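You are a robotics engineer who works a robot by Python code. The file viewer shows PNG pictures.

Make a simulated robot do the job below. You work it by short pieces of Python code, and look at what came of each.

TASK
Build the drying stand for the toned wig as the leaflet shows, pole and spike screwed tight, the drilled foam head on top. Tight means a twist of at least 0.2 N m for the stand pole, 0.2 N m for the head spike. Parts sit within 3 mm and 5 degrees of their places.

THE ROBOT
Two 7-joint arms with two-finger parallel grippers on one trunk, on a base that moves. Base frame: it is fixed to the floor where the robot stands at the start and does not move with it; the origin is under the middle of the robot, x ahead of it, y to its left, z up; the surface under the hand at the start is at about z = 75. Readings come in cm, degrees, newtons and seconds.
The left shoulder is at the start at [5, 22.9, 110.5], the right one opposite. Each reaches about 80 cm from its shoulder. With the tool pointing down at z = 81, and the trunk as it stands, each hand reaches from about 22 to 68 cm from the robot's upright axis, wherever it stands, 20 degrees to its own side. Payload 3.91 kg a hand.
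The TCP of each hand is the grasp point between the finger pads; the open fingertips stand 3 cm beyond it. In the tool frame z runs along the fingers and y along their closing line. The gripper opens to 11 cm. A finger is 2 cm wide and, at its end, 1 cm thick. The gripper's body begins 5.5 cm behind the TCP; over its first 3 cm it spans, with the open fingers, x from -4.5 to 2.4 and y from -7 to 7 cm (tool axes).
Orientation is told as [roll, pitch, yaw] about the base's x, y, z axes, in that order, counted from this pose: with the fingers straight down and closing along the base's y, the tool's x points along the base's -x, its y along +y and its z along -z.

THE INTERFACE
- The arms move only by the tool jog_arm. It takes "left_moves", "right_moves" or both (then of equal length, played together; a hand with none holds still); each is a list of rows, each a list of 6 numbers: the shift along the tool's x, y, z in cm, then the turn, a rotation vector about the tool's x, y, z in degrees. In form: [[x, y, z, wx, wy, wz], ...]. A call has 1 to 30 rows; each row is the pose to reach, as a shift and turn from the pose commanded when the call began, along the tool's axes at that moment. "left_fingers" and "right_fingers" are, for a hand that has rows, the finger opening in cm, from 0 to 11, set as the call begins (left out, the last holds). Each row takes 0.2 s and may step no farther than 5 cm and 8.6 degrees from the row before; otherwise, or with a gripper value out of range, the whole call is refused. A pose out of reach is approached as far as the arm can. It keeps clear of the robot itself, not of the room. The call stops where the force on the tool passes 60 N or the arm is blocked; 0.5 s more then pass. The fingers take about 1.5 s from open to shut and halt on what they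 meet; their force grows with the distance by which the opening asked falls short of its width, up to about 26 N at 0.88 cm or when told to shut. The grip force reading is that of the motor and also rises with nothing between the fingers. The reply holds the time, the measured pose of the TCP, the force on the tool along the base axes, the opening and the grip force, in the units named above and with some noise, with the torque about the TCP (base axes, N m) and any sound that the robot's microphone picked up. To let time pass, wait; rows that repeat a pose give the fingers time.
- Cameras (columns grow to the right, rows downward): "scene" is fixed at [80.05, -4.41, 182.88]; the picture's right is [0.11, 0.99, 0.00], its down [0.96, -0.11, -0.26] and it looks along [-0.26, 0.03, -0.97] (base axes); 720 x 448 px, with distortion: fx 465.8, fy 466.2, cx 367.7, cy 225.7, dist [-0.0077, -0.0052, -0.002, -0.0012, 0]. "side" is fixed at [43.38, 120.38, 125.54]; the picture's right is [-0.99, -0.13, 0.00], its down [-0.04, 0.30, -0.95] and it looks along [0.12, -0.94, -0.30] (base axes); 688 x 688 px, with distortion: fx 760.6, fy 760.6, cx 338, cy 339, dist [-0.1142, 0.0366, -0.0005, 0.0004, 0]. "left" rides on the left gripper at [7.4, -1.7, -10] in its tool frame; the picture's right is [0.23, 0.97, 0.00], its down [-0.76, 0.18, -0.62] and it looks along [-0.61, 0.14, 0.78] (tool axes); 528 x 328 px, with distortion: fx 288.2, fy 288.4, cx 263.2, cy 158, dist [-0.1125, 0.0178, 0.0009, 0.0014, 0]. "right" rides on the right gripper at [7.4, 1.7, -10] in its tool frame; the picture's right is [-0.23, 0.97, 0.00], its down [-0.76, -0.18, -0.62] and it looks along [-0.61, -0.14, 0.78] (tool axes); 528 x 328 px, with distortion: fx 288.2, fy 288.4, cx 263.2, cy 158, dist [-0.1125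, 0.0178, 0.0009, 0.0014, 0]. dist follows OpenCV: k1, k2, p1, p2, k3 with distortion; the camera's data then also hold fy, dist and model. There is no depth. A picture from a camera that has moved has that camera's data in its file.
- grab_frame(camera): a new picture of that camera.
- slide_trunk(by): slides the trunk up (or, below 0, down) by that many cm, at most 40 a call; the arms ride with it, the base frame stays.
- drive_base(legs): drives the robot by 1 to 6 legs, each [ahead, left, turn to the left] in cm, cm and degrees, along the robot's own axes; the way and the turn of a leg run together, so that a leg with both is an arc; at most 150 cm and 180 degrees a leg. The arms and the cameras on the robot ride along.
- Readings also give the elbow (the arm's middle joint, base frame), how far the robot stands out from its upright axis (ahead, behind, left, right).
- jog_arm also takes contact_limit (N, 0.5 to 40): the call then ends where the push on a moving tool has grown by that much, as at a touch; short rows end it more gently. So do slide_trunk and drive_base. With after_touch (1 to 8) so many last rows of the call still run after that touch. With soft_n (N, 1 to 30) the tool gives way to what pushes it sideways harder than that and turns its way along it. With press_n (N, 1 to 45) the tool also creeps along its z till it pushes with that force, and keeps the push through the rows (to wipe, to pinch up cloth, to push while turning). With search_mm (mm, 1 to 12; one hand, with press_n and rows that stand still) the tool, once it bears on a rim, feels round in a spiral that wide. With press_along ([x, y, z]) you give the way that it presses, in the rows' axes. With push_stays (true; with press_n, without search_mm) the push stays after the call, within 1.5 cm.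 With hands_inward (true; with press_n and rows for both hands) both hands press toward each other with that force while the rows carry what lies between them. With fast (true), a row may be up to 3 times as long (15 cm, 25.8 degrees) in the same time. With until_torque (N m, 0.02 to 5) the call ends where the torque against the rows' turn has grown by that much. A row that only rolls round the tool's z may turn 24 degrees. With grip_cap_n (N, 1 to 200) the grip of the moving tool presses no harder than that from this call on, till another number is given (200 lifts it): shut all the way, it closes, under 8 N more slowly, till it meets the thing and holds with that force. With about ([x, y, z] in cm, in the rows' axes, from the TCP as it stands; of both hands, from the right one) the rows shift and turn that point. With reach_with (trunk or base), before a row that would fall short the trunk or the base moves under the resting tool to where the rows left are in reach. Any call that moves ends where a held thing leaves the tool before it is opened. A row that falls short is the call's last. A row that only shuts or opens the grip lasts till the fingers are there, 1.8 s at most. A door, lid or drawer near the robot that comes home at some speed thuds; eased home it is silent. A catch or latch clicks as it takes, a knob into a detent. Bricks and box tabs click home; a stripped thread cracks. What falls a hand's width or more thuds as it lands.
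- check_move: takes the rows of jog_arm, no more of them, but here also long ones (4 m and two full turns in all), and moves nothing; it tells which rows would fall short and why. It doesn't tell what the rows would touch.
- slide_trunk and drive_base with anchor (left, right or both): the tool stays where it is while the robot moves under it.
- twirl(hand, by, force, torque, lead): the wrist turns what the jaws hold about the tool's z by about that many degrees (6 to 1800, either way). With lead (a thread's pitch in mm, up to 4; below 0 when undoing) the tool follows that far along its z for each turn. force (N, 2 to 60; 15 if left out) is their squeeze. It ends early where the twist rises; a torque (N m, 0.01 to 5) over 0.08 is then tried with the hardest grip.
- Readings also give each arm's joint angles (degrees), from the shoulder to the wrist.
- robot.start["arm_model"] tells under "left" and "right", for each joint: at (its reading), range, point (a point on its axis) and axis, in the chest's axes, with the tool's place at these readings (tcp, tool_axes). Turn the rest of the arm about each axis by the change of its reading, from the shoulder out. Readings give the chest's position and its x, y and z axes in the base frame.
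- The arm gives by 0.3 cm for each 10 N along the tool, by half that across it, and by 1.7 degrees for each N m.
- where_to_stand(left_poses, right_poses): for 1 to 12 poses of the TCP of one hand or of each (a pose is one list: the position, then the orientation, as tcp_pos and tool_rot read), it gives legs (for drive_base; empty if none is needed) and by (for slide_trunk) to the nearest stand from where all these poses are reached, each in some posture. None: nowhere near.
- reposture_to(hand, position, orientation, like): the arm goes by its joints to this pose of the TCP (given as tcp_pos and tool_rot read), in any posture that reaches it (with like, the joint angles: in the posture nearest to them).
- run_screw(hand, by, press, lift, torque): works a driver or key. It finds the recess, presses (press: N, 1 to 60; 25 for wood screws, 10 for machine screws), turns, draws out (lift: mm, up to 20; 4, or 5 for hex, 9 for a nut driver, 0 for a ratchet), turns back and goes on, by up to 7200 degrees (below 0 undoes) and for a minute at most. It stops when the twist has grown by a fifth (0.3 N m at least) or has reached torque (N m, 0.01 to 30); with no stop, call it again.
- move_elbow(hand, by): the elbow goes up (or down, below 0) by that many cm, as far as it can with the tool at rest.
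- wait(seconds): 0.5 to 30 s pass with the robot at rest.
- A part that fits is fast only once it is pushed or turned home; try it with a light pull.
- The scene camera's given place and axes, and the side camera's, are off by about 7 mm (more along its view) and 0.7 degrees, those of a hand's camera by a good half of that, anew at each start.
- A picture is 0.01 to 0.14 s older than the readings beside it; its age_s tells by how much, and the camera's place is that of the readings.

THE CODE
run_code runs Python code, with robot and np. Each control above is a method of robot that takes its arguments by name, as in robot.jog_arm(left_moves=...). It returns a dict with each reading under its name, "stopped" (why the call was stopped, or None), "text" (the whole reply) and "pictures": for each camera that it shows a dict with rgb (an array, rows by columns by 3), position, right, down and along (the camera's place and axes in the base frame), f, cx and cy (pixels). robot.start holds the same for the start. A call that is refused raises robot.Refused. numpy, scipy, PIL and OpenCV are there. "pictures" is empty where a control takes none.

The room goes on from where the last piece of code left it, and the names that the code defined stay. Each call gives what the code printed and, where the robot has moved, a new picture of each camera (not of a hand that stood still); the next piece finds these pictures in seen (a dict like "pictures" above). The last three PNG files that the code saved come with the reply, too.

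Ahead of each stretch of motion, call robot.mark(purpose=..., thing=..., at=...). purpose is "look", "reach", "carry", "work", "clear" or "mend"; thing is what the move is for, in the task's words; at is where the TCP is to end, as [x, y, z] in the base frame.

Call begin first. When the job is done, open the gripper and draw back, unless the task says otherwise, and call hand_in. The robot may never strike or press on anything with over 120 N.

Request:
begin()

```text
The code runs in /workdir/runs/start0.
time_s: 0.0
left_tcp_pos: [47.93, 3.03, 109.9]
left_tool_rot: [0.1, 0.0, 0.0]
left_ft_force: [-0.8, 0.3, 0.3]
left_ft_torque: [-0.05, 0.0, -0.01]
left_grip_width: 11.0
left_finger_force: 0.1
left_joint angles: [107.1, 13.5, -80.7, 75.3, -76.7, 106.7, -114.9]
left_elbow: [34.55, 28.42, 119.76]
right_tcp_pos: [39.15, -27.72, 109.6]
right_tool_rot: [0.0, -0.1, 0.1]
right_ft_force: [-0.4, -0.4, -0.5]
right_ft_torque: [0.03, -0.02, -0.01]
right_grip_width: 11.0
right_finger_force: 0.1
right_joint angles: [-19.7, 134.5, 32.9, 108.3, -48.9, 82.5, -143.8]
right_elbow: [14.29, -44.25, 131.34]
trunk travel left (down, up): [-32.5, 17.8]
robot x, y, heading: [0.23, 0.19, 0.2]
stands out: [52.5, 29.5, 34.8, 51.7]
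chest position: [0.04, -0.01, 110.49]
chest axes: [[1.0, 0.0, 0.0], [0.0, 1.0, 0.0], [0.0, 0.0, 1.0]]
at 0 s; pictures: scene, right, left, side
```

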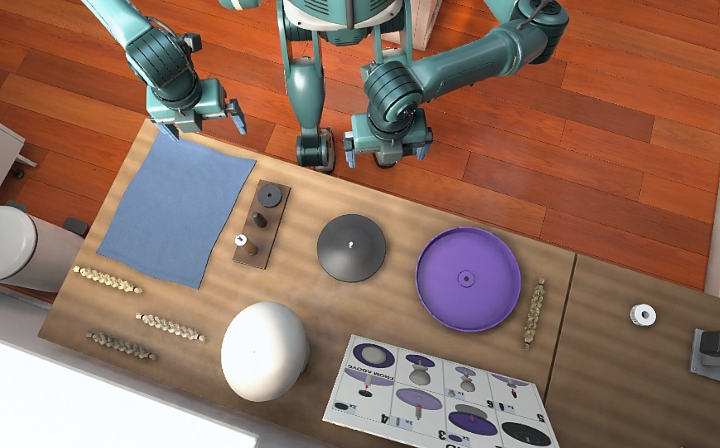

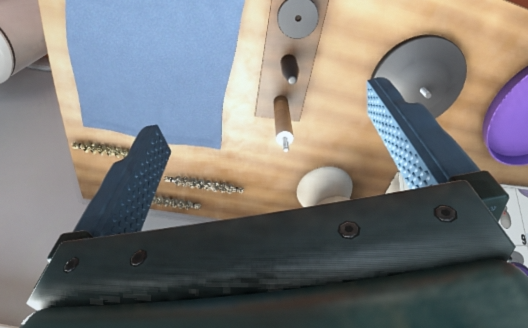

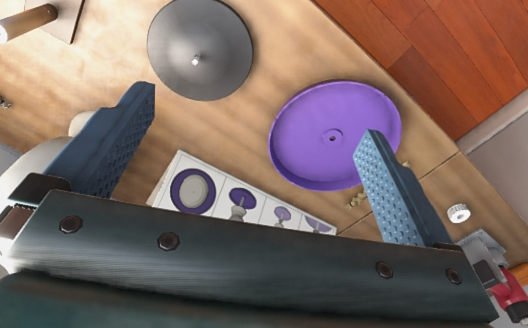

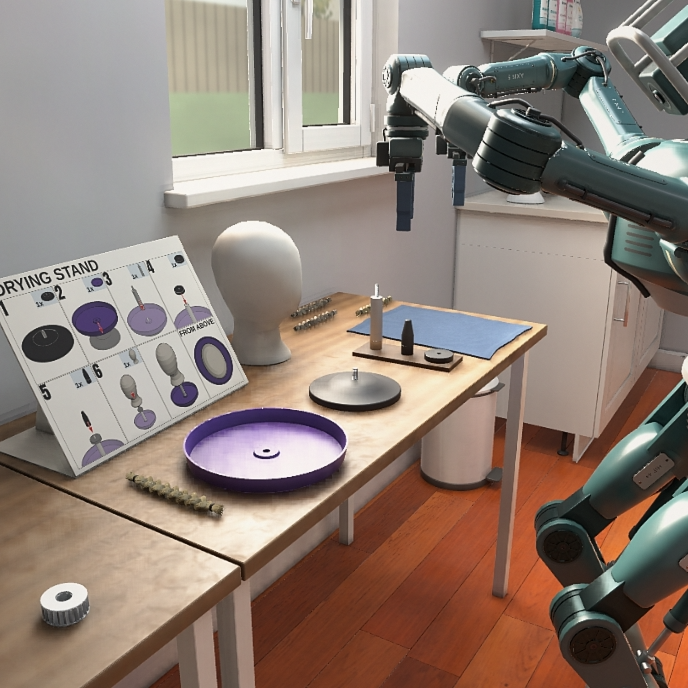

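```python
import cv2, os
from PIL import Image
print(os.getcwd())
P=robot.start['pictures']
for k,v in P.items():
    print(k,{a:(b if a!='rgb' else b.shape) for a,b in v.items()})
print({k:v for k,v in robot.start.items() if k not in('pictures','text')})
def crop(img,x0,y0,x1,y1,s,name):
    c=img[y0:y1,x0:x1]
    c=cv2.resize(c,None,fx=s,fy=s,interpolation=cv2.INTER_CUBIC)
    Image.fromarray(c).save(name)
crop(P['side']['rgb'],0,225,260,485,4,'a.png')
crop(P['scene']['rgb'],315,325,565,448,5,'b.png')
crop(P['side']['rgb'],290,270,480,420,6,'c.png')
```

```text
/workdir/runs/start0
scene {'position': array([ 80.05,  -4.41, 182.88]), 'right': array([0.112 , 0.9937, 0.    ]), 'down': array([ 0.9595, -0.1082, -0.2602]), 'along': array([-0.2586,  0.0292, -0.9656]), 'f': 465.8, 'cx': 367.7, 'cy': 225.7, 'fy': 466.2, 'dist': array([-0.0077, -0.0052, -0.002 , -0.0012,  0.    ]), 'model': 'radial', 'age_s': 0.117, 'rgb': (448, 720, 3)}
right {'position': array([ 31.8 , -26.04, 119.68]), 'right': array([2.271e-01, 9.738e-01, 7.000e-04]), 'down': array([ 0.7617, -0.1781,  0.6231]), 'along': array([ 0.6068, -0.1409, -0.7822]), 'f': 288.2, 'cx': 263.2, 'cy': 158.0, 'fy': 288.4, 'dist': array([-0.1125,  0.0178,  0.0009,  0.0014,  0.    ]), 'model': 'radial', 'age_s': 0.033, 'rgb': (328, 528, 3)}
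left {'position': array([ 40.59,   1.35, 119.86]), 'right': array([-2.279e-01,  9.737e-01, -7.000e-04]), 'down': array([0.7619, 0.1788, 0.6225]), 'along': array([ 0.6062,  0.1413, -0.7826]), 'f': 288.2, 'cx': 263.2, 'cy': 158.0, 'fy': 288.4, 'dist': array([-0.1125,  0.0178,  0.0009,  0.0014,  0.    ]), 'model': 'radial', 'age_s': 0.051, 'rgb': (328, 528, 3)}
side {'position': array([ 43.38, 120.38, 125.54]), 'right': array([-0.9917, -0.1286,  0.    ]), 'down': array([-0.0392,  0.3018, -0.9526]), 'along': array([ 0.1225, -0.9446, -0.3044]), 'f': 760.6, 'cx': 338.0, 'cy': 339.0, 'fy': 760.6, 'dist': array([-0.1142,  0.0366, -0.0005,  0.0004,  0.    ]), 'model': 'radial', 'age_s': 0.069, 'rgb': (688, 688, 3)}
{'stopped': None, 'time_s': 0.0, 'left_tcp_pos': [47.93, 3.03, 109.9], 'left_tool_rot': [0.1, 0.0, 0.0], 'left_ft_force': [-0.8, 0.3, 0.3], 'left_ft_torque': [-0.05, 0.0, -0.01], 'left_grip_width': 11.0, 'left_finger_force': 0.1, 'left_joint angles': [107.1, 13.5, -80.7, 75.3, -76.7, 106.7, -114.9], 'left_elbow': [34.55, 28.42, 119.76], 'right_tcp_pos': [39.15, -27.72, 109.6], 'right_tool_rot': [0.0, -0.1, 0.1], 'right_ft_force': [-0.4, -0.4, -0.5], 'right_ft_torque': [0.03, -0.02, -0.01], 'right_grip_width': 11.0, 'right_finger_force': 0.1, 'right_joint angles': [-19.7, 134.5, 32.9, 108.3, -48.9, 82.5, -143.8], 'right_elbow': [14.29, -44.25, 131.34], 'trunk travel left (down, up)': [-32.5, 17.8], 'robot x, y, heading': [0.23, 0.19, 0.2], 'stands out': [52.5, 29.5, 34.8, 51.7], 'chest position': [0.04, -0.01, 110.49], 'chest axes': [[1.0, 0.0, 0.0], [0.0, 1.0, 0.0], [0.0, 0.0, 1.0]], 'arm_model': {'left': {'at': [107.07, 13.5, -80.7, 75.3, -76.71, 106.7, -114.86], 'range': [[-66.0, 170.0], [-23.0, 147.0], [-147.0, 147.0], [2.0, 144.0], [-164.0, 164.0], [-115.0, 115.0],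 [-172.0, 172.0]], 'point': [[5.0, 16.46, 0.0], [5.0, 22.9, 0.0], [13.64, 25.07, 2.66], [34.16, 28.22, 9.3], [39.74, 20.81, 12.49], [47.96, 3.08, 18.35], [47.96, 3.08, 12.85]], 'axis': [[0.0, -1.0, 0.0], [-0.2936, 0.0, 0.9559], [-0.9295, -0.2334, -0.2855], [0.3258, -0.1572, -0.9323], [-0.4029, 0.869, -0.2873], [0.9073, 0.4205, -0.0004], [0.0004, 0.0001, 1.0]], 'slides': [False, False, False, False, False, False, False], 'tcp': [47.95, 3.08, -0.65], 'tool_axes': [[-1.0, -0.0002, 0.0004], [-0.0002, 1.0, -0.0001], [-0.0004, -0.0001, -1.0]]}, 'right': {'at': [-19.66, 134.48, 32.87, 108.34, -48.86, 82.53, -143.81], 'range': [[-66.0, 170.0], [-23.0, 147.0], [-147.0, 147.0], [2.0, 144.0], [-164.0, 164.0], [-115.0, 115.0], [-172.0, 172.0]], 'point': [[5.0, -16.46, 0.0], [5.0, -22.9, 0.0], [7.19, -29.54, 6.14], [14.15, -44.26, 20.62], [22.86, -39.75, 20.68], [39.18, -27.81, 18.03], [39.18, -27.81, 12.53]], 'axis': [[0.0, -1.0, 0.0], [-0.9417, 0.0, 0.3365], [0.2357, -0.7135, 0.6598], [-0.3094, 0.5885, 0.747], [0.8002, 0.5855, -0.1297], [-0.5904, 0.8071, 0.0004], [-0.0001, 0.0005, -1.0]], 'slides': [False, False, False, False, False, False, False], 'tcp': [39.18, -27.8, -0.97], 'tool_axes': [[-1.0, 0.0, 0.0001], [0.0, 1.0, 0.0005], [-0.0001, 0.0005, -1.0]]}}}
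at 0 s; pictures: a.png, b.png, c.png
```

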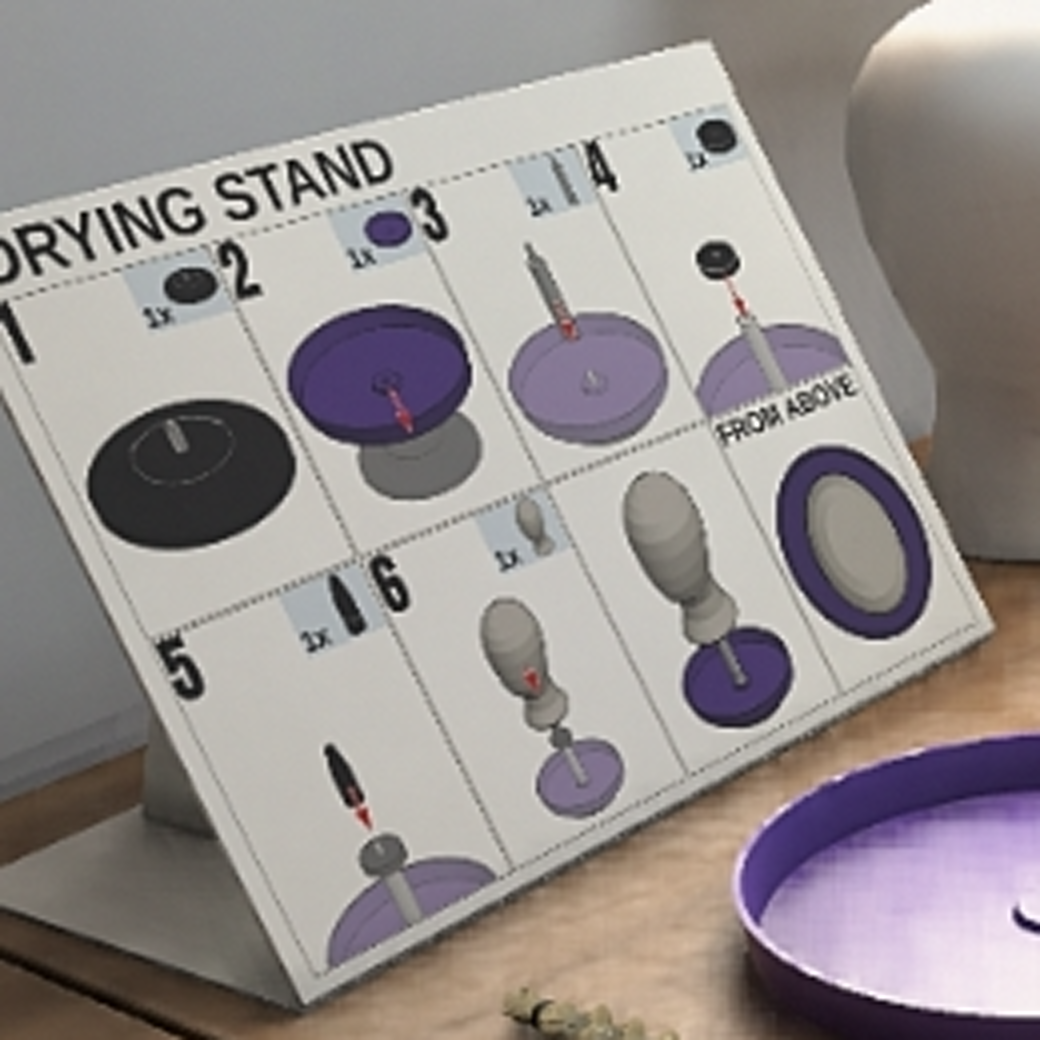

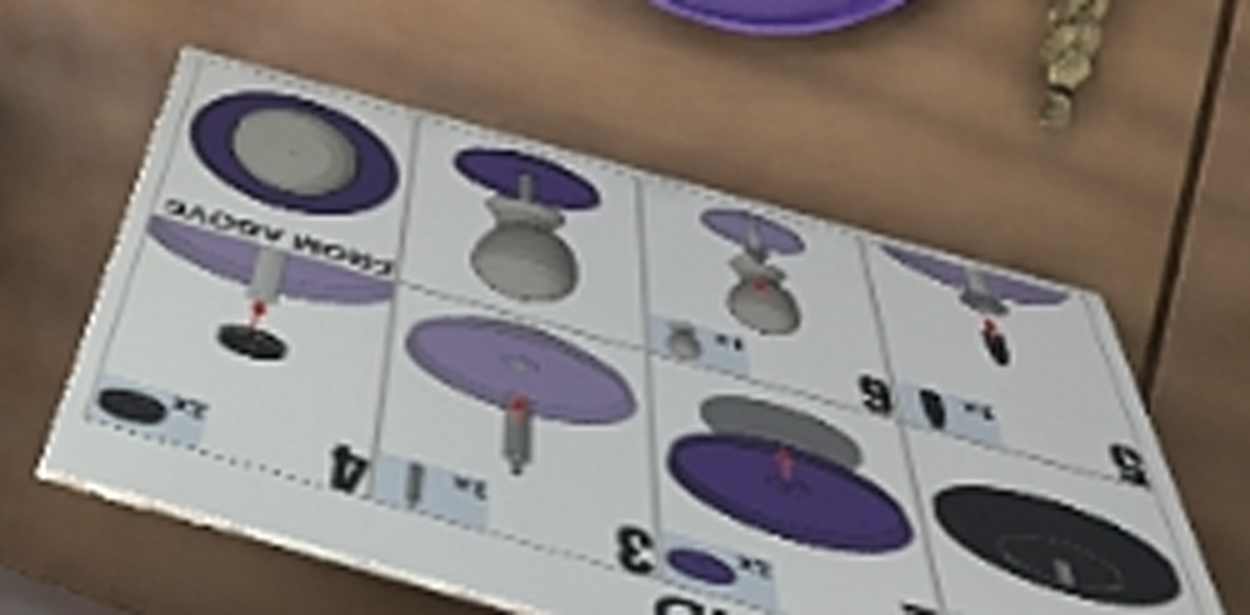

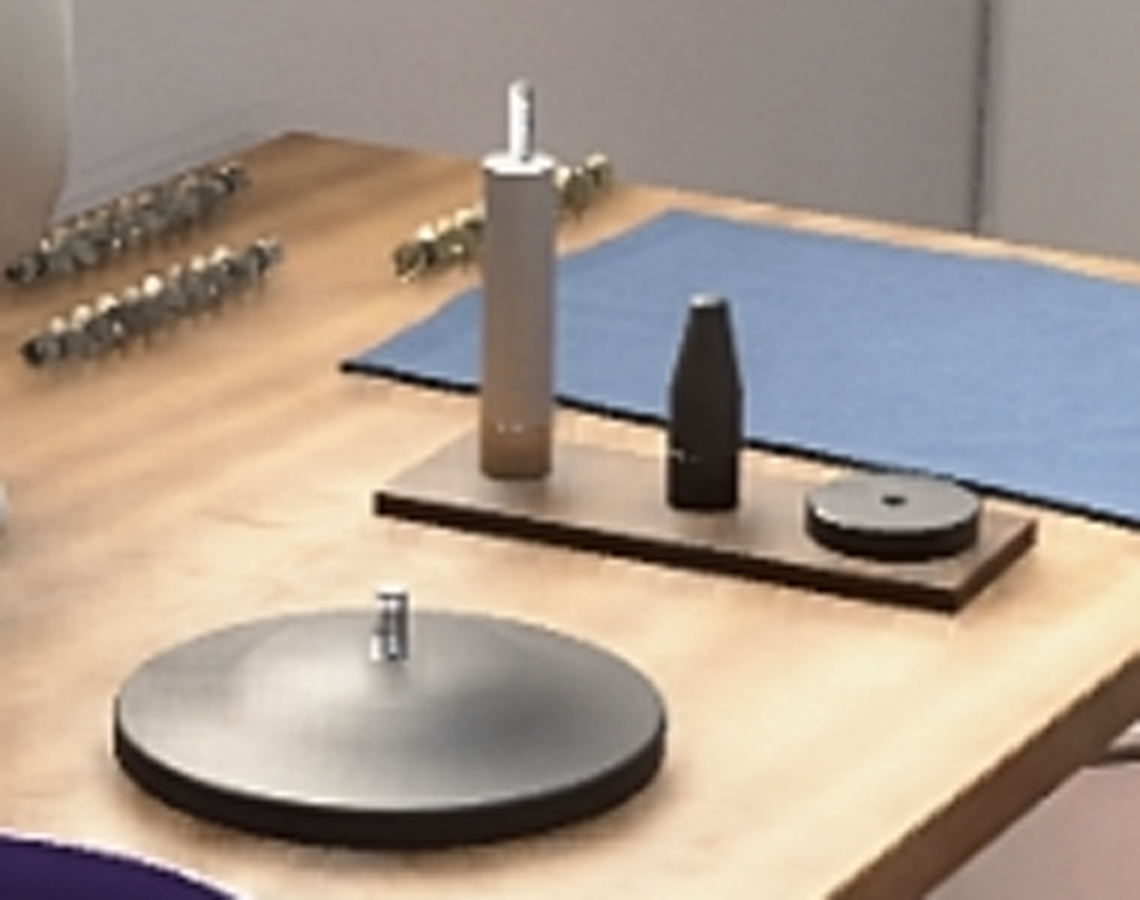

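```python
from scipy.spatial.transform import Rotation as Rot
from scipy.optimize import least_squares
def getpic(cam):
    r=robot.grab_frame(camera=cam)
    return r['pictures'][cam]
def avgpic(cam,n=6):
    ps=[getpic(cam) for _ in range(n)]
    p=dict(ps[-1]); p['rgb']=np.clip(np.mean([q['rgb'].astype(float) for q in ps],0)+.5,0,255).astype(np.uint8)
    p['position']=np.mean([q['position'] for q in ps],0)
    for k in('right','down','along'):
        v=np.mean([q[k] for q in ps],0); p[k]=v/np.linalg.norm(v)
    return p
def KR(p):
    K=np.array([[p['f'],0,p['cx']],[0,p['fy'],p['cy']],[0,0,1.]])
    R=np.array([p['right'],p['down'],p['along']],float)
    U,_,Vt=np.linalg.svd(R); R=U@Vt
    return K,R
def proj(p,X):
    K,R=KR(p); X=np.atleast_2d(np.array(X,float))
    c=(X-p['position'])@R.T
    uv,_=cv2.projectPoints(c,np.zeros(3),np.zeros(3),K,np.array(p['dist'],float))
    return uv.reshape(-1,2)
def ray(p,uv):
    K,R=KR(p); uv=np.array(uv,float).reshape(-1,1,2)
    n=cv2.undistortPointsIter(uv,K,np.array(p['dist'],float),None,None,(cv2.TERM_CRITERIA_COUNT|cv2.TERM_CRITERIA_EPS,50,1e-10)).reshape(-1,2)
    d=np.c_[n,np.ones(len(n))]@R
    return d/np.linalg.norm(d,axis=1,keepdims=True)
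def onz(p,uv,z):
    d=ray(p,uv); t=(z-p['position'][2])/d[:,2]
    return p['position']+d*t[:,None]
def tri(obs):
    A=np.zeros((3,3));b=np.zeros(3)
    for p,uv in obs:
        d=ray(p,uv)[0];M=np.eye(3)-np.outer(d,d);A+=M;b+=M@p['position']
    X=np.linalg.solve(A,b)
    return X,[np.round(proj(p,X)[0]-uv,1) for p,uv in obs]
def zoom(p,x0,y0,x1,y1,s,name,grid=10,pts=None,gain=1.0,gamma=1.0):
    img=p['rgb'] if isinstance(p,dict) else p
    c=img[y0:y1,x0:x1].astype(float)/255
    c=(np.clip(c*gain,0,1)**gamma*255).astype(np.uint8)
    c=cv2.resize(c,None,fx=s,fy=s,interpolation=cv2.INTER_CUBIC)
    c=np.ascontiguousarray(c)
    if grid:
        for x in range((x0//grid+1)*grid,x1,grid):
            u=int(round((x-x0+.5)*s-.5)); cv2.line(c,(u,0),(u,8),(255,255,0),1); cv2.putText(c,str(x),(u-12,20),0,0.38,(255,255,0),1)
        for y in range((y0//grid+1)*grid,y1,grid):
            v=int(round((y-y0+.5)*s-.5)); cv2.line(c,(0,v),(8,v),(255,255,0),1); cv2.putText(c,str(y),(10,v+4),0,0.38,(255,255,0),1)
    if pts is not None:
        for u,v in pts:
            cv2.circle(c,(int(round((u-x0+.5)*s-.5)),int(round((v-y0+.5)*s-.5))),1,(255,0,0) ,-1)
    if name: Image.fromarray(c).save(name)
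    return c
np.set_printoptions(precision=2,suppress=True,linewidth=160)
A0={c:avgpic(c,8) for c in('scene','side','left','right')}
zoom(A0['scene'],210,170,400,300,6,'a.png')
zoom(A0['side'],170,200,360,380,6,'b.png')
zoom(A0['right'],240,0,480,220,5,'c.png')
```

```text
at 0 s; pictures: a.png, b.png, c.png
```

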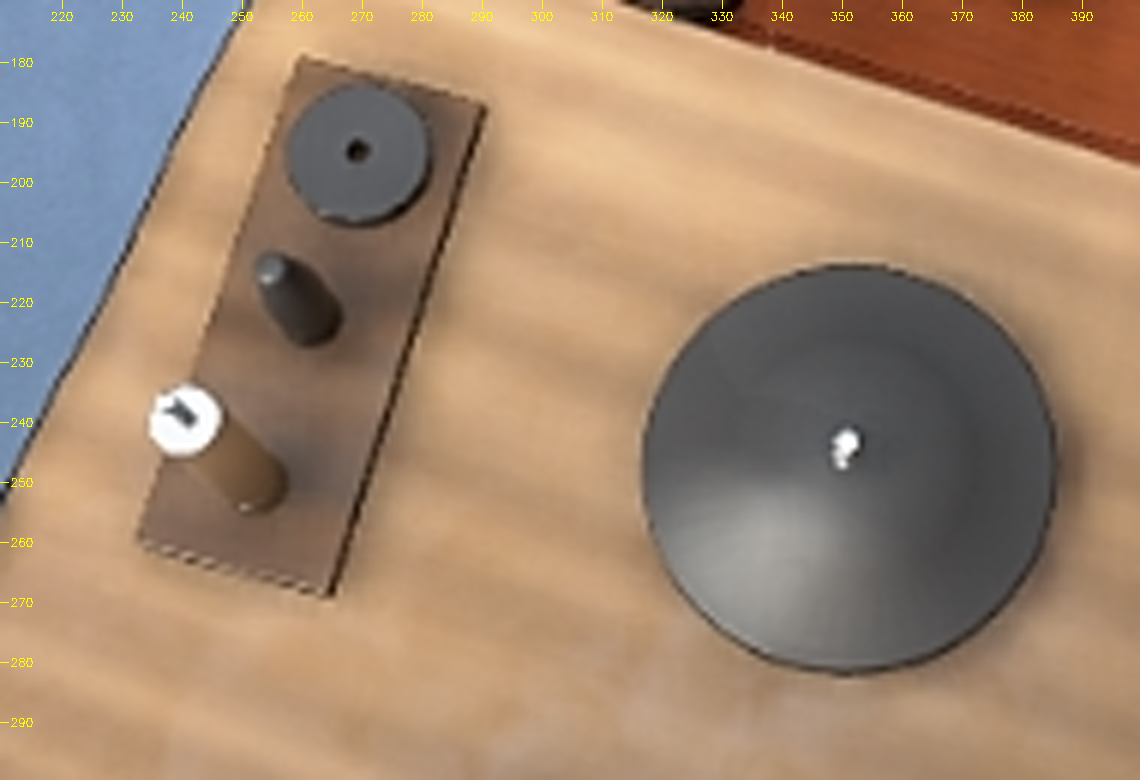

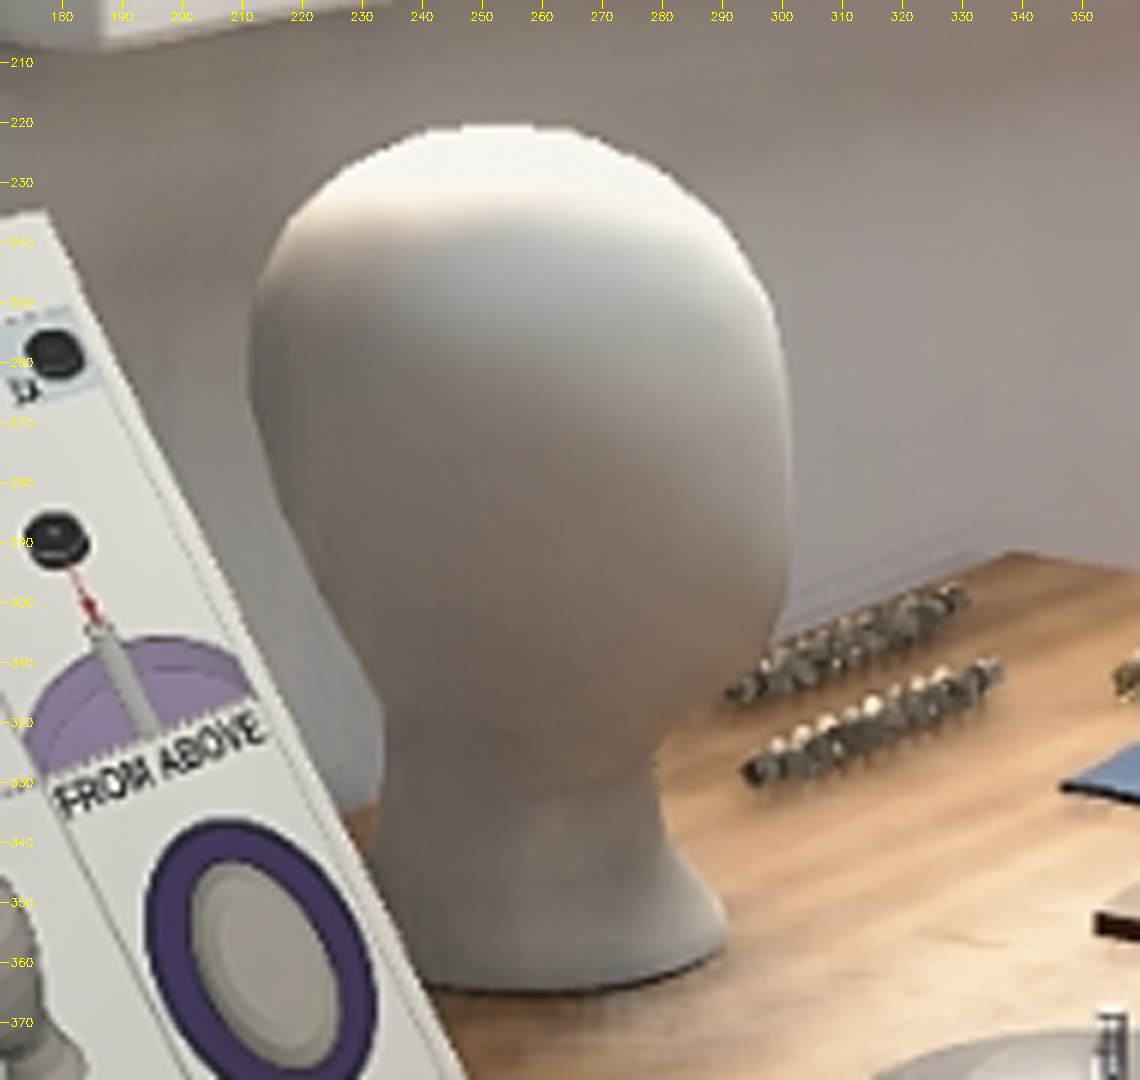

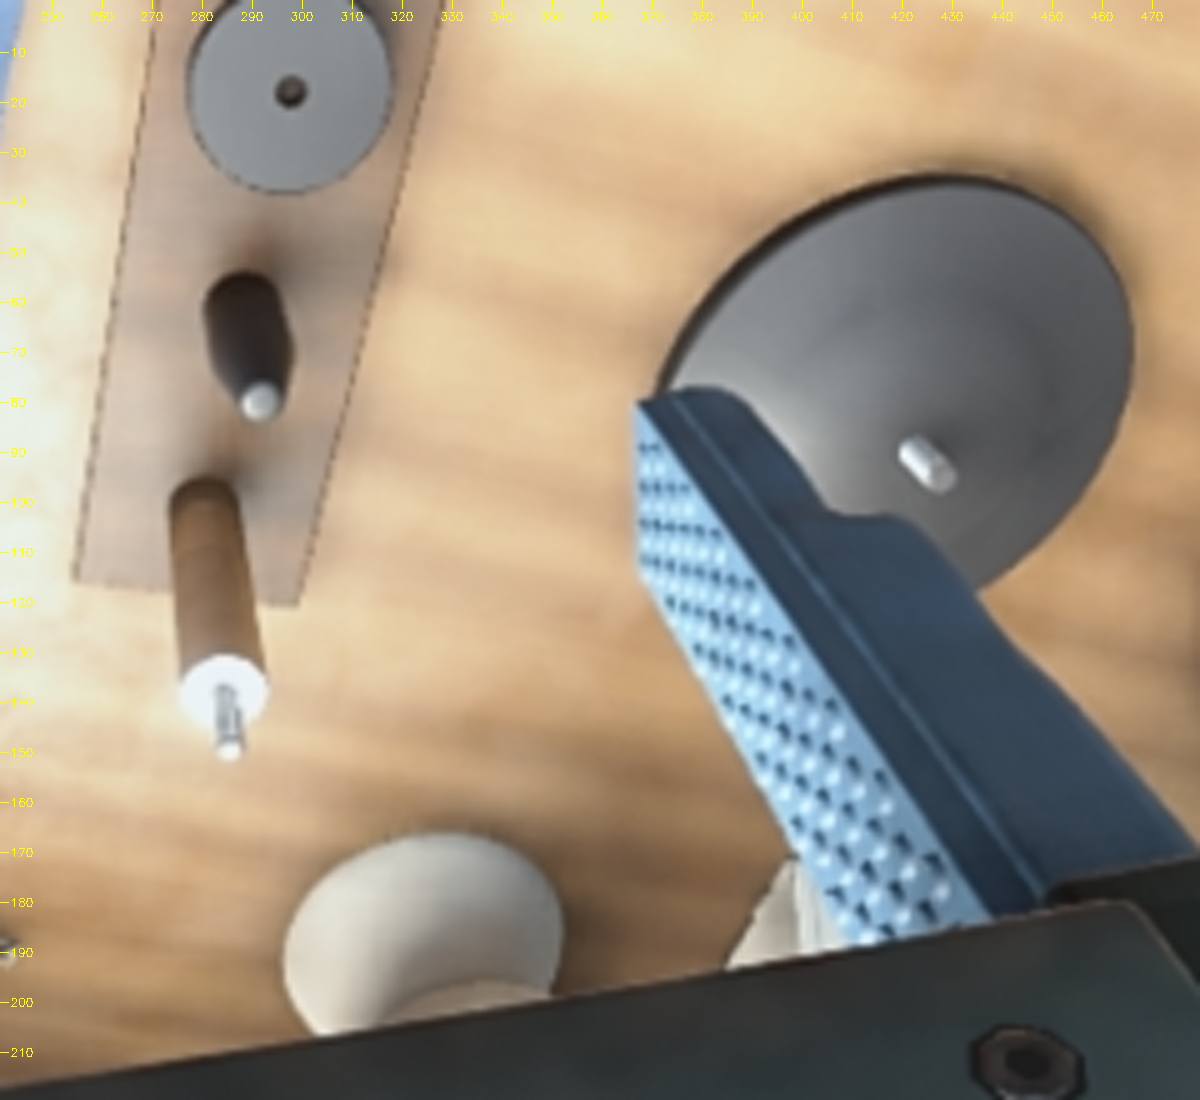

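```python
zoom(A0['left'],130,0,420,200,4,'a.png')
zoom(A0['side'],300,275,470,420,7,'b.png')
zoom(A0['scene'],405,215,560,360,7,'c.png')
```

```text
at 0 s; pictures: a.png, b.png, c.png
```

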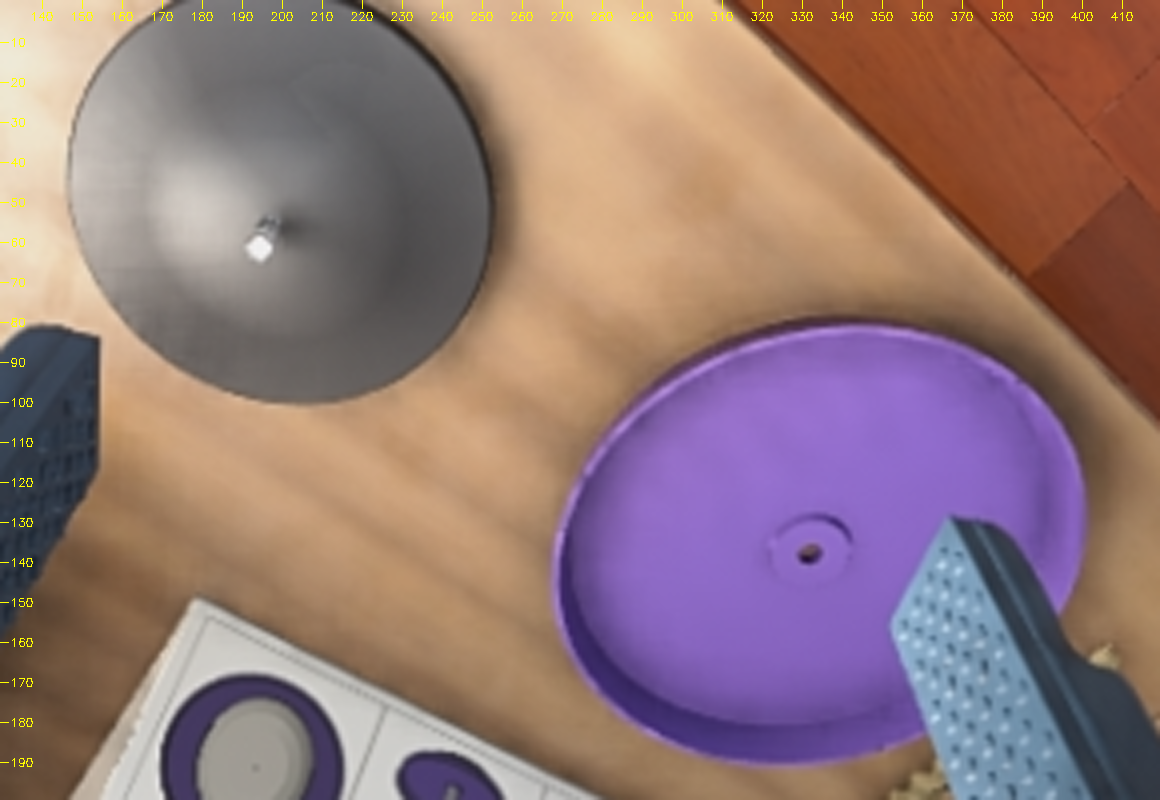

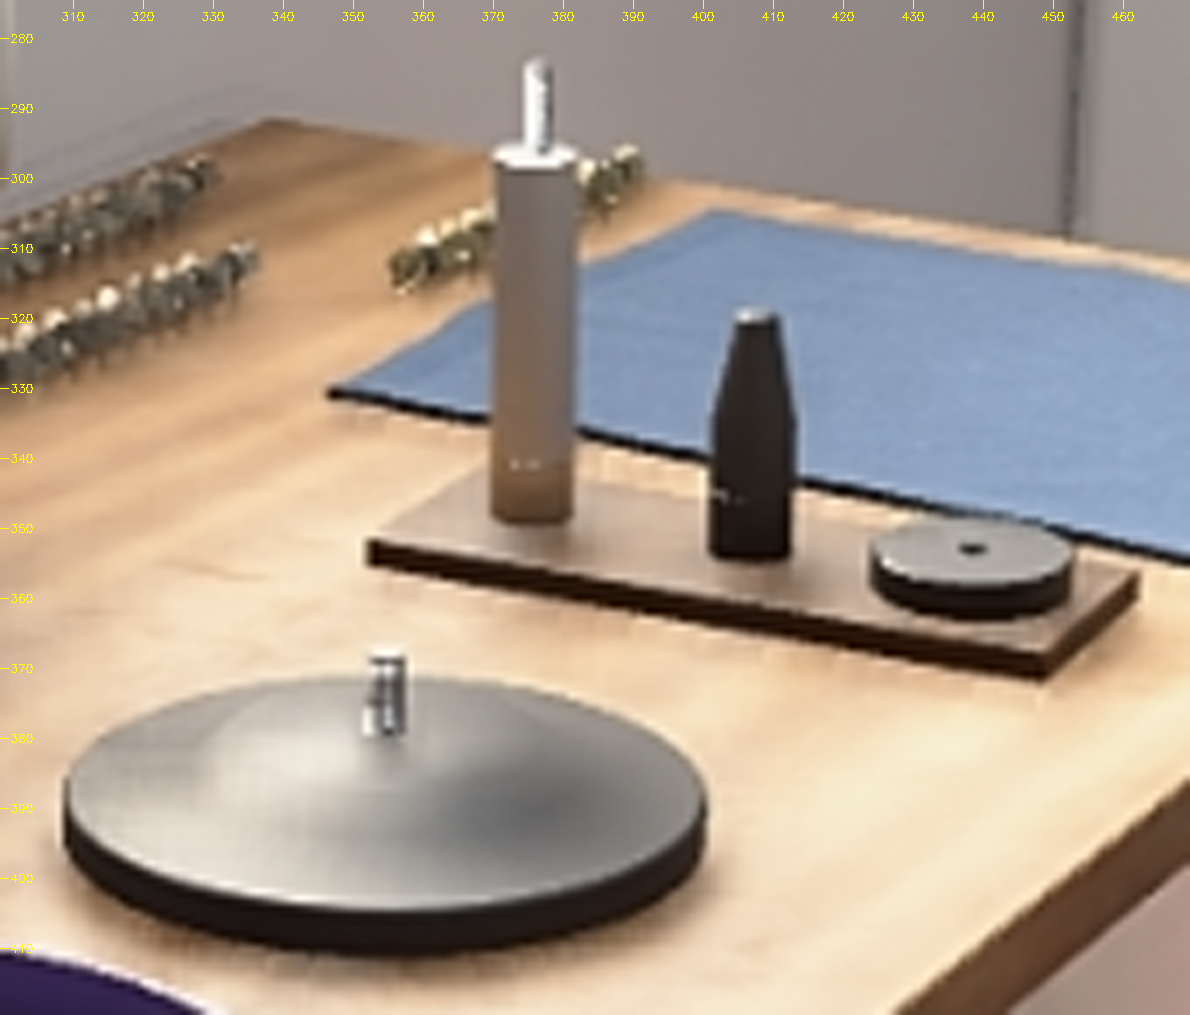

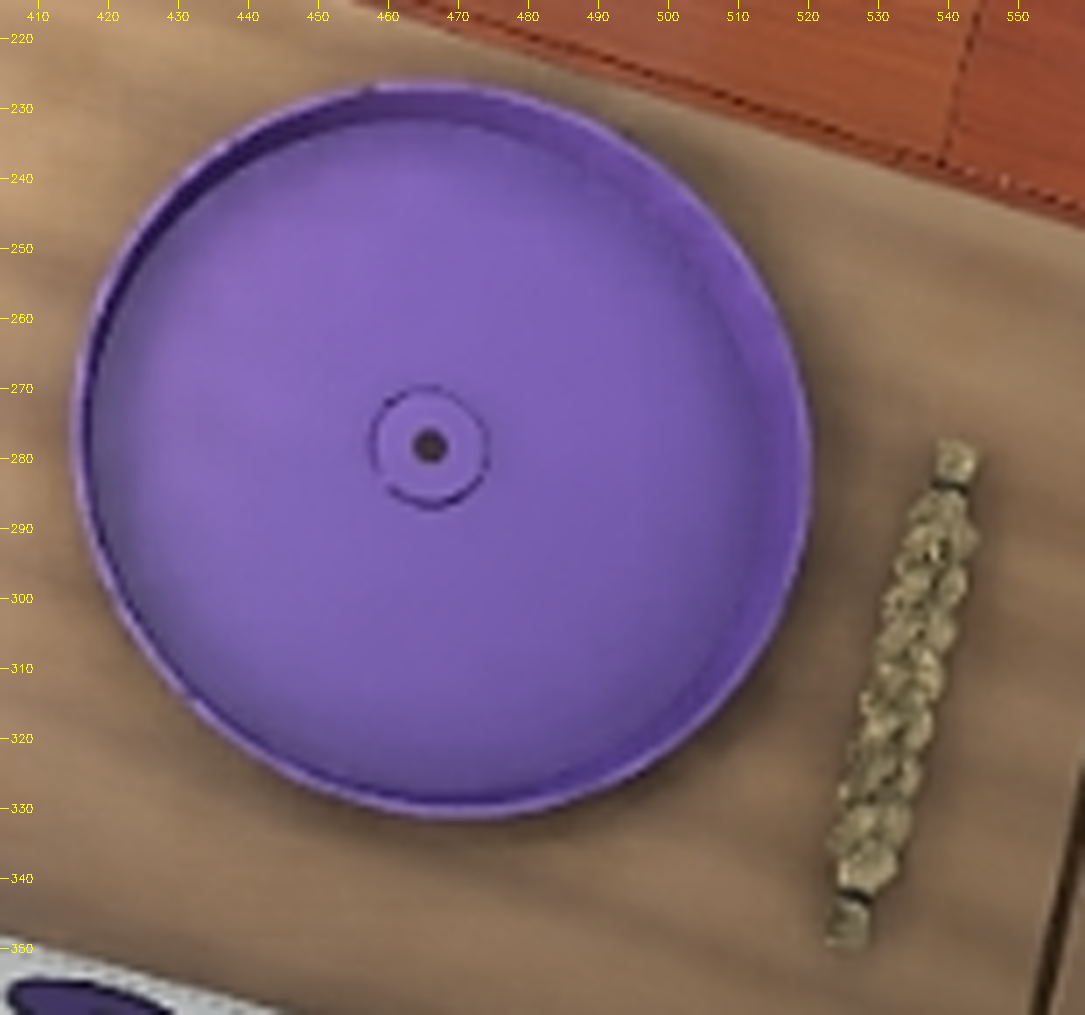

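```python
zoom(A0['side'],170,395,360,500,6,'a.png')
zoom(A0['scene'],205,285,330,415,8,'b.png')
zoom(A0['left'],0,0,130,200,5,'c.png')
```

```text
at 0 s; pictures: a.png, b.png, c.png
```

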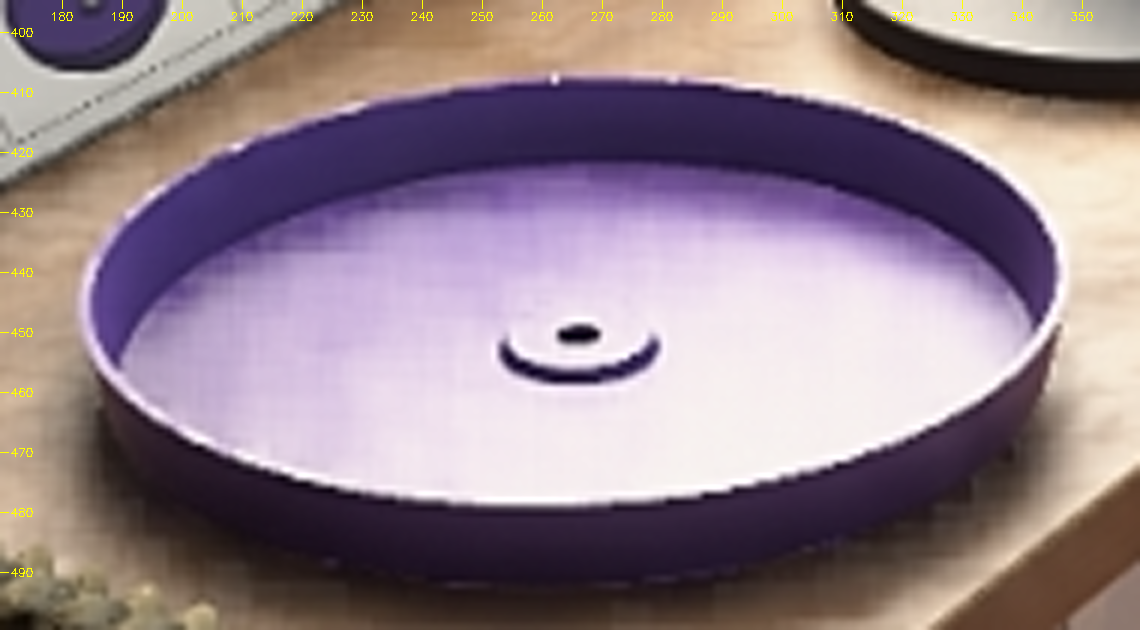

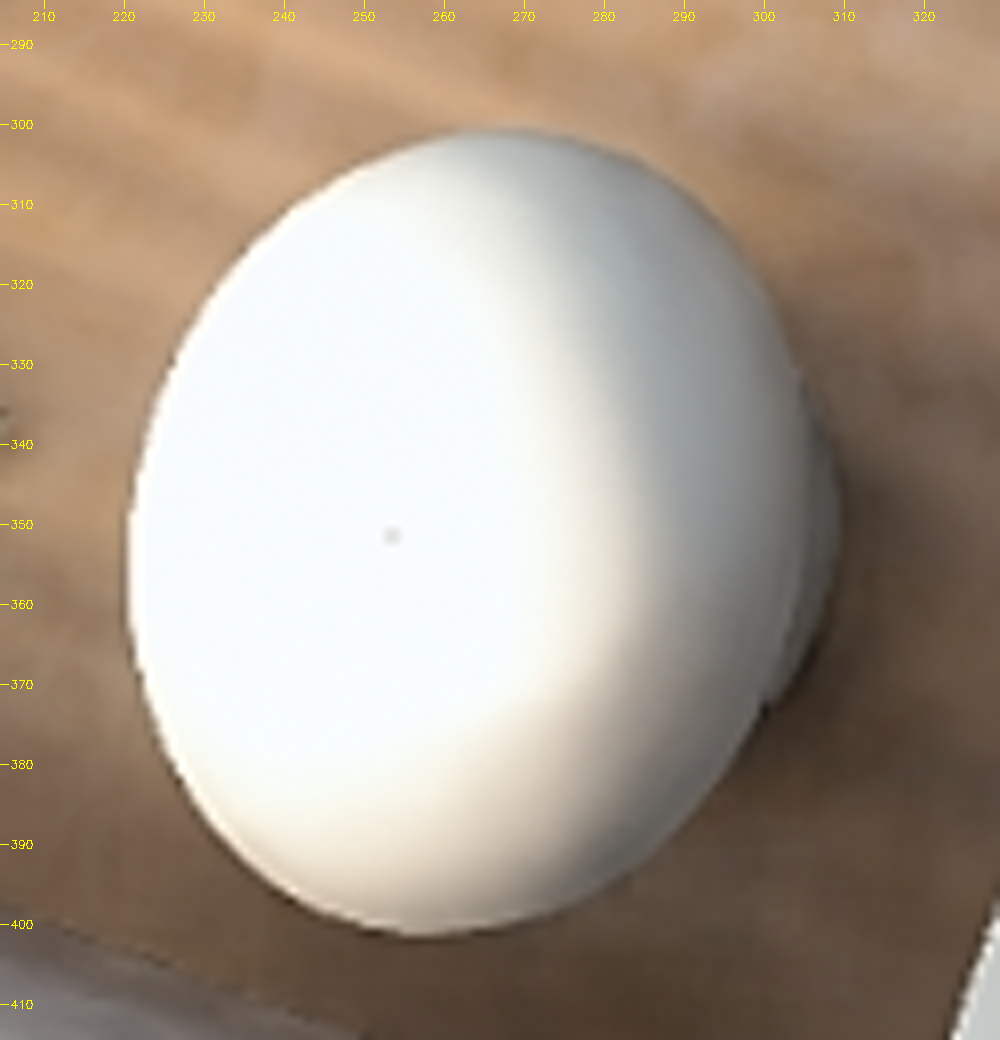

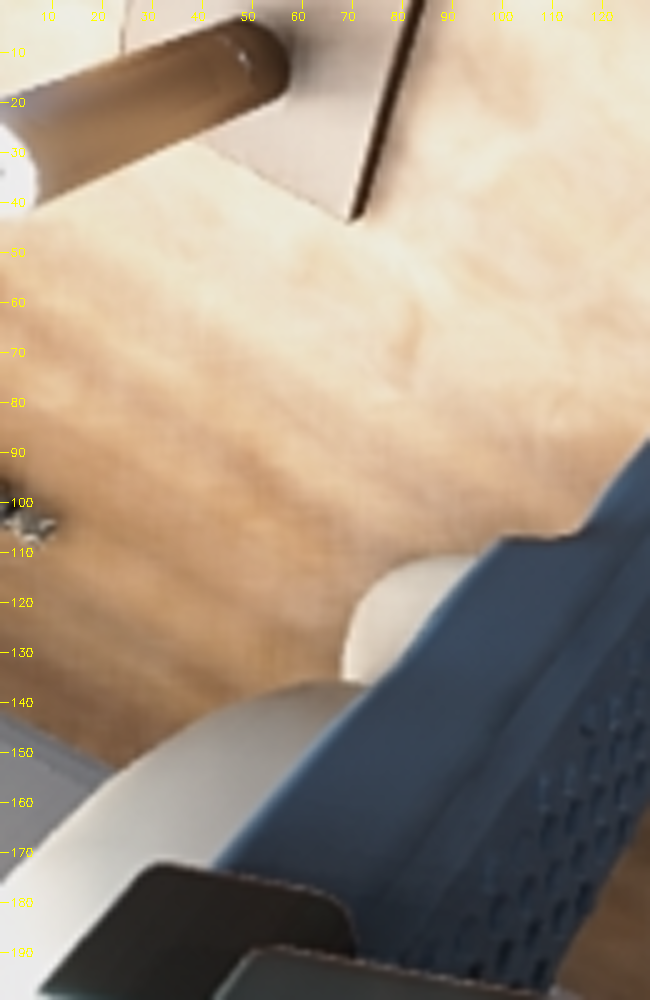

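```python
obs={
'stud':{'scene':(350.6,243.1),'side':(354.9,368.1),'left':(194.5,61.6),'right':(427.6,95.0)},
'disc':{'scene':(269.1,194.75),'side':(438.4,353.0),'right':(297.7,17.8)},
'spike':{'scene':(254.6,214.25),'side':(407.6,319.6),'right':(291.6,79.8)},
'pole':{'scene':(240.4,239.6),'side':(376.1,296.9),'right':(284.4,137.8)},
'pstud':{'side':(376.4,283.7),'right':(285.6,149.2)},
'tray':{'scene':(466.0,278.3),'side':(266.0,450.25),'left':(331.9,137.9)},
'b1':{'scene':(264.4,268.9),'side':(352.0,351.7),'right':(299.2,120.6),'left':(69.4,44.0)},
'b2':{'scene':(290.1,187.25),'side':(448.9,368.1)},
'b3':{'scene':(259.6,179.1),'side':(462.1,356.3)},
'b4':{'scene':(232.4,259.75),'right':(254.2,115.6)},
'l1':{'scene':(351.8,334.0),'side':(248.4,382.1),'left':(178.6,149.1)},
'l2':{'scene':(322.0,419.6),'side':(176.9,234.6)},
}
for k,o in obs.items():
    print(k,tri([(A0[c],uv) for c,uv in o.items()]))
zoom(A0['scene'],600,280,720,390,6,'a.png')
zoom(A0['side'],20,560,280,640,4,'b.png')
zoom(A0['left'],420,130,528,280,6,'c.png')
```

```text
stud (array([56.46, -5.29, 79.84]), [array([1.6, 1.5]), array([ 1.2, -0.3]), array([-2.1, -2.4]), array([0.6, 0.8])])
disc (array([ 41.71, -23.57,  77.17]), [array([1. , 0.8]), array([ 1.3, -0.4]), array([-1.1,  0.9])])
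spike (array([ 48.08, -26.01,  83.08]), [array([0.9, 0.8]), array([ 1.3, -0.2]), array([-0.9,  1. ])])
pole (array([ 54.6 , -28.44,  86.88]), [array([1., 1.]), array([ 1.5, -0.1]), array([-0.8,  1.1])])
pstud (array([ 54.71, -28.32,  89.49]), [array([0.8, 0.7]), array([0.2, 1.6])])
tray (array([66.86, 20.38, 75.77]), [array([1.8, 1.6]), array([ 1.7, -1.4]), array([-0.9, -1.6])])
b1 (array([ 59.25, -25.9 ,  75.77]), [array([1.3, 0.9]), array([1.1, 0.2]), array([-0.3,  0.9]), array([-1.3, -0.9])])
b2 (array([ 39.76, -18.84,  75.73]), [array([0.1, 0.5]), array([ 0.6, -0.2])])
b3 (array([ 36.96, -26.07,  75.82]), [array([0.2, 0.9]), array([ 1.1, -0.4])])
b4 (array([ 56.1 , -33.34,  76.13]), [array([ 0.3, -0. ]), array([-0.3,  0.1])])
l1 (array([76.33, -7.27, 75.52]), [array([1.3, 1.6]), array([ 1.3, -0.7]), array([-0.7, -1. ])])
l2 (array([ 90.26, -12.92, 101.53]), [array([0.7, 1.8]), array([1.6, 0.1])])
at 0 s; pictures: a.png, b.png, c.png
```

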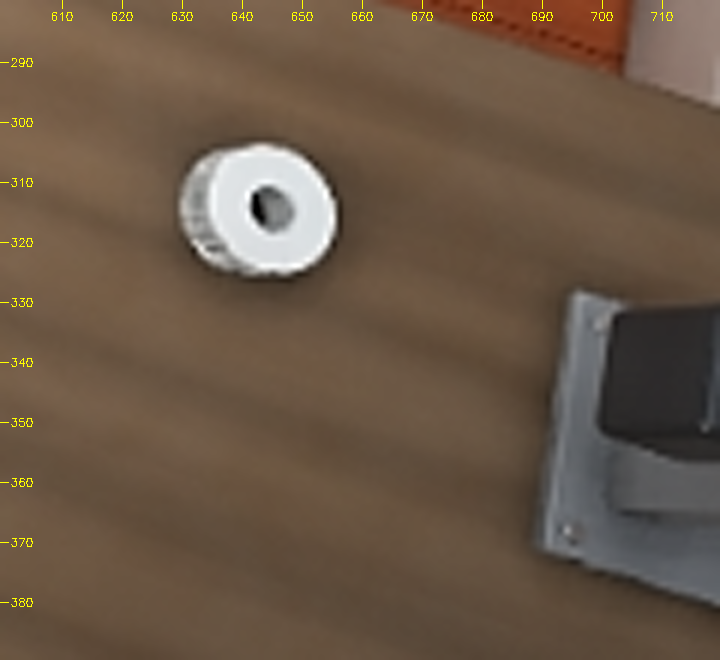

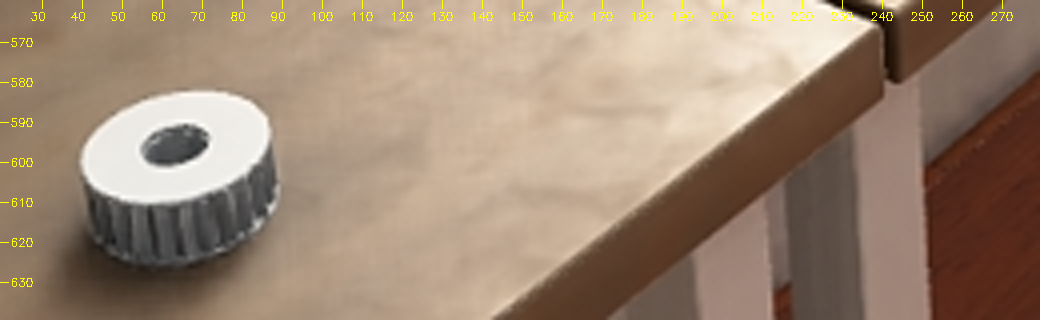

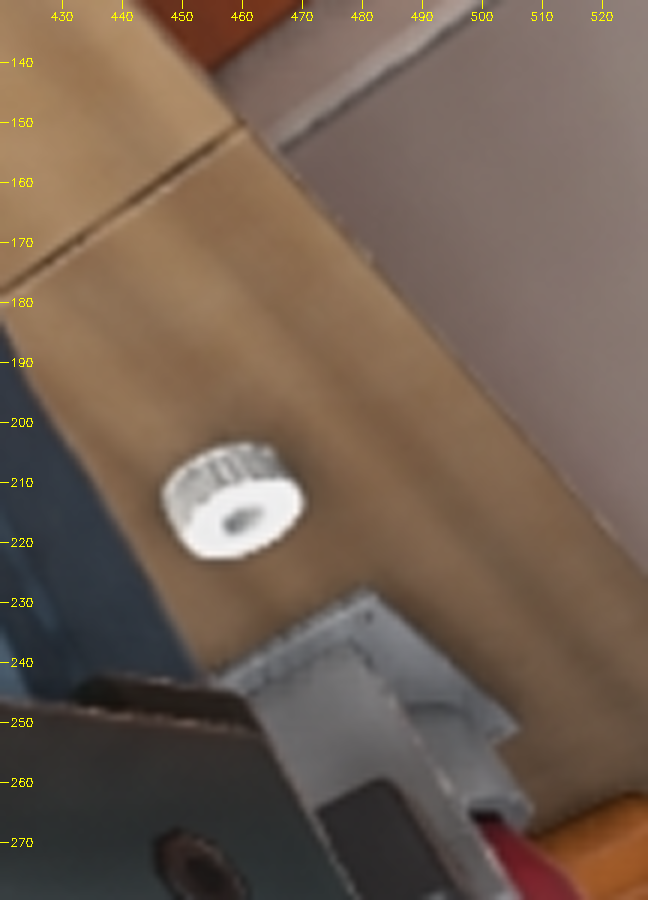

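```python
obs['knob']={'scene':(645.1,314.4),'side':(63.4,595.7),'left':(460.0,216.2)}
obs['plate']={'scene':(695.6,328.0),'left':(481.0,228.2)}
OBS=[(k,c,A0[c],np.array(uv)) for k,o in obs.items() for c,uv in o.items()]
CAMS=['scene','side','left','right']
COR={c:np.zeros(6) for c in CAMS}
def fix(p,c,cor=None):
    d=(COR if cor is None else cor)[c]
    K,R=KR(p); q=dict(p)
    q['position']=p['position']+R.T@d[:3]
    R2=Rot.from_rotvec(np.radians(d[3:])).as_matrix()@R
    q['right'],q['down'],q['along']=R2
    return q
def BA(OBS,extra=None,sig=0.4,verbose=True):
    names=sorted({o[0] for o in OBS})
    X0=[]
    for n in names:
        oo=[(fix(p,c),uv) for k,c,p,uv in OBS if k==n]
        X0.append(tri(oo)[0] if len(oo)>1 else onz(oo[0][0],oo[0][1],75)[0])
    x0=np.r_[np.concatenate([COR[c] for c in CAMS]),np.ravel(X0)]
    def un(x): return {c:x[6*i:6*i+6] for i,c in enumerate(CAMS)},{n:x[24+3*i:27+3*i] for i,n in enumerate(names)}
    def f(x):
        cor,X=un(x); r=[]; cache={}
        for k,c,p,uv in OBS:
            if id(p) not in cache: cache[id(p)]=fix(p,c,cor)
            r+=list((proj(cache[id(p)],X[k])[0]-uv)/sig)
        for c in CAMS:
            s=1 if c in('scene','side') else .55
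            r+=list(cor[c]/(s*np.array([.4,.4,.7,.4,.4,.4])))
        if extra: r+=list(extra(cor,X))
        return np.array(r)
    s=least_squares(f,x0,loss='soft_l1',f_scale=2.5)
    cor,X=un(s.x); C=np.linalg.inv(s.jac.T@s.jac); sd=np.sqrt(np.diag(C))
    res=f(s.x)[:2*len(OBS)].reshape(-1,2)*sig
    if verbose:
        for i,c in enumerate(CAMS): print(c,cor[c],sd[6*i:6*i+6])
        for i,n in enumerate(names): print(n,X[n],sd[24+3*i:27+3*i],'res',np.round(np.abs(res[[o[0]==n for o in OBS]]).max(),2))
    return cor,X
def ex(cor,X):
    zb=np.mean([X[k][2] for k in('b1','b2','b3','b4')])
    return [(X[k][2]-zb)/.05 for k in('b1','b2','b3','b4')]+list((X['pole'][:2]-X['pstud'][:2])/.03)
cor,X=BA(OBS,ex); COR.update(cor)
```

```text
scene [ 0.14  0.08 -0.3   0.11 -0.23 -0.25] [0.3  0.33 0.37 0.2  0.17 0.16]
side [-0.08 -0.05  0.05  0.05 -0.12 -0.08] [0.33 0.34 0.57 0.16 0.14 0.18]
left [-0.06 -0.2   0.05 -0.1  -0.04  0.14] [0.18 0.19 0.25 0.18 0.17 0.14]
right [ 0.07  0.1  -0.13 -0.02 -0.11 -0.09] [0.19 0.18 0.27 0.18 0.19 0.17]
b1 [ 59.21 -25.69  75.78] [0.26 0.23 0.36] res 0.31
b2 [ 39.76 -18.28  75.77] [0.24 0.23 0.36] res 0.58
b3 [ 36.96 -25.53  75.78] [0.25 0.24 0.36] res 0.04
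b4 [ 56.32 -33.12  75.79] [0.27 0.25 0.36] res 0.41
disc [ 41.73 -23.22  77.08] [0.23 0.21 0.36] res 0.14
knob [80.04 59.41 76.71] [0.3  0.38 0.3 ] res 0.09
l1 [76.34 -7.16 75.38] [0.29 0.21 0.34] res 0.08
l2 [ 90.29 -12.78 101.51] [0.31 0.21 0.3 ] res 0.15
plate [84.49 71.08 75.25] [0.34 0.48 0.39] res 0.03
pole [ 54.6  -28.16  86.84] [0.24 0.21 0.32] res 0.2
pstud [ 54.6  -28.16  89.52] [0.24 0.21 0.32] res 0.17
spike [ 48.09 -25.7   83.  ] [0.23 0.21 0.34] res 0.04
stud [56.48 -5.07 79.8 ] [0.23 0.19 0.32] res 0.36
tray [66.94 20.59 75.59] [0.25 0.25 0.3 ] res 0.13
at 0 s; pictures: none, as the robot has not moved
```

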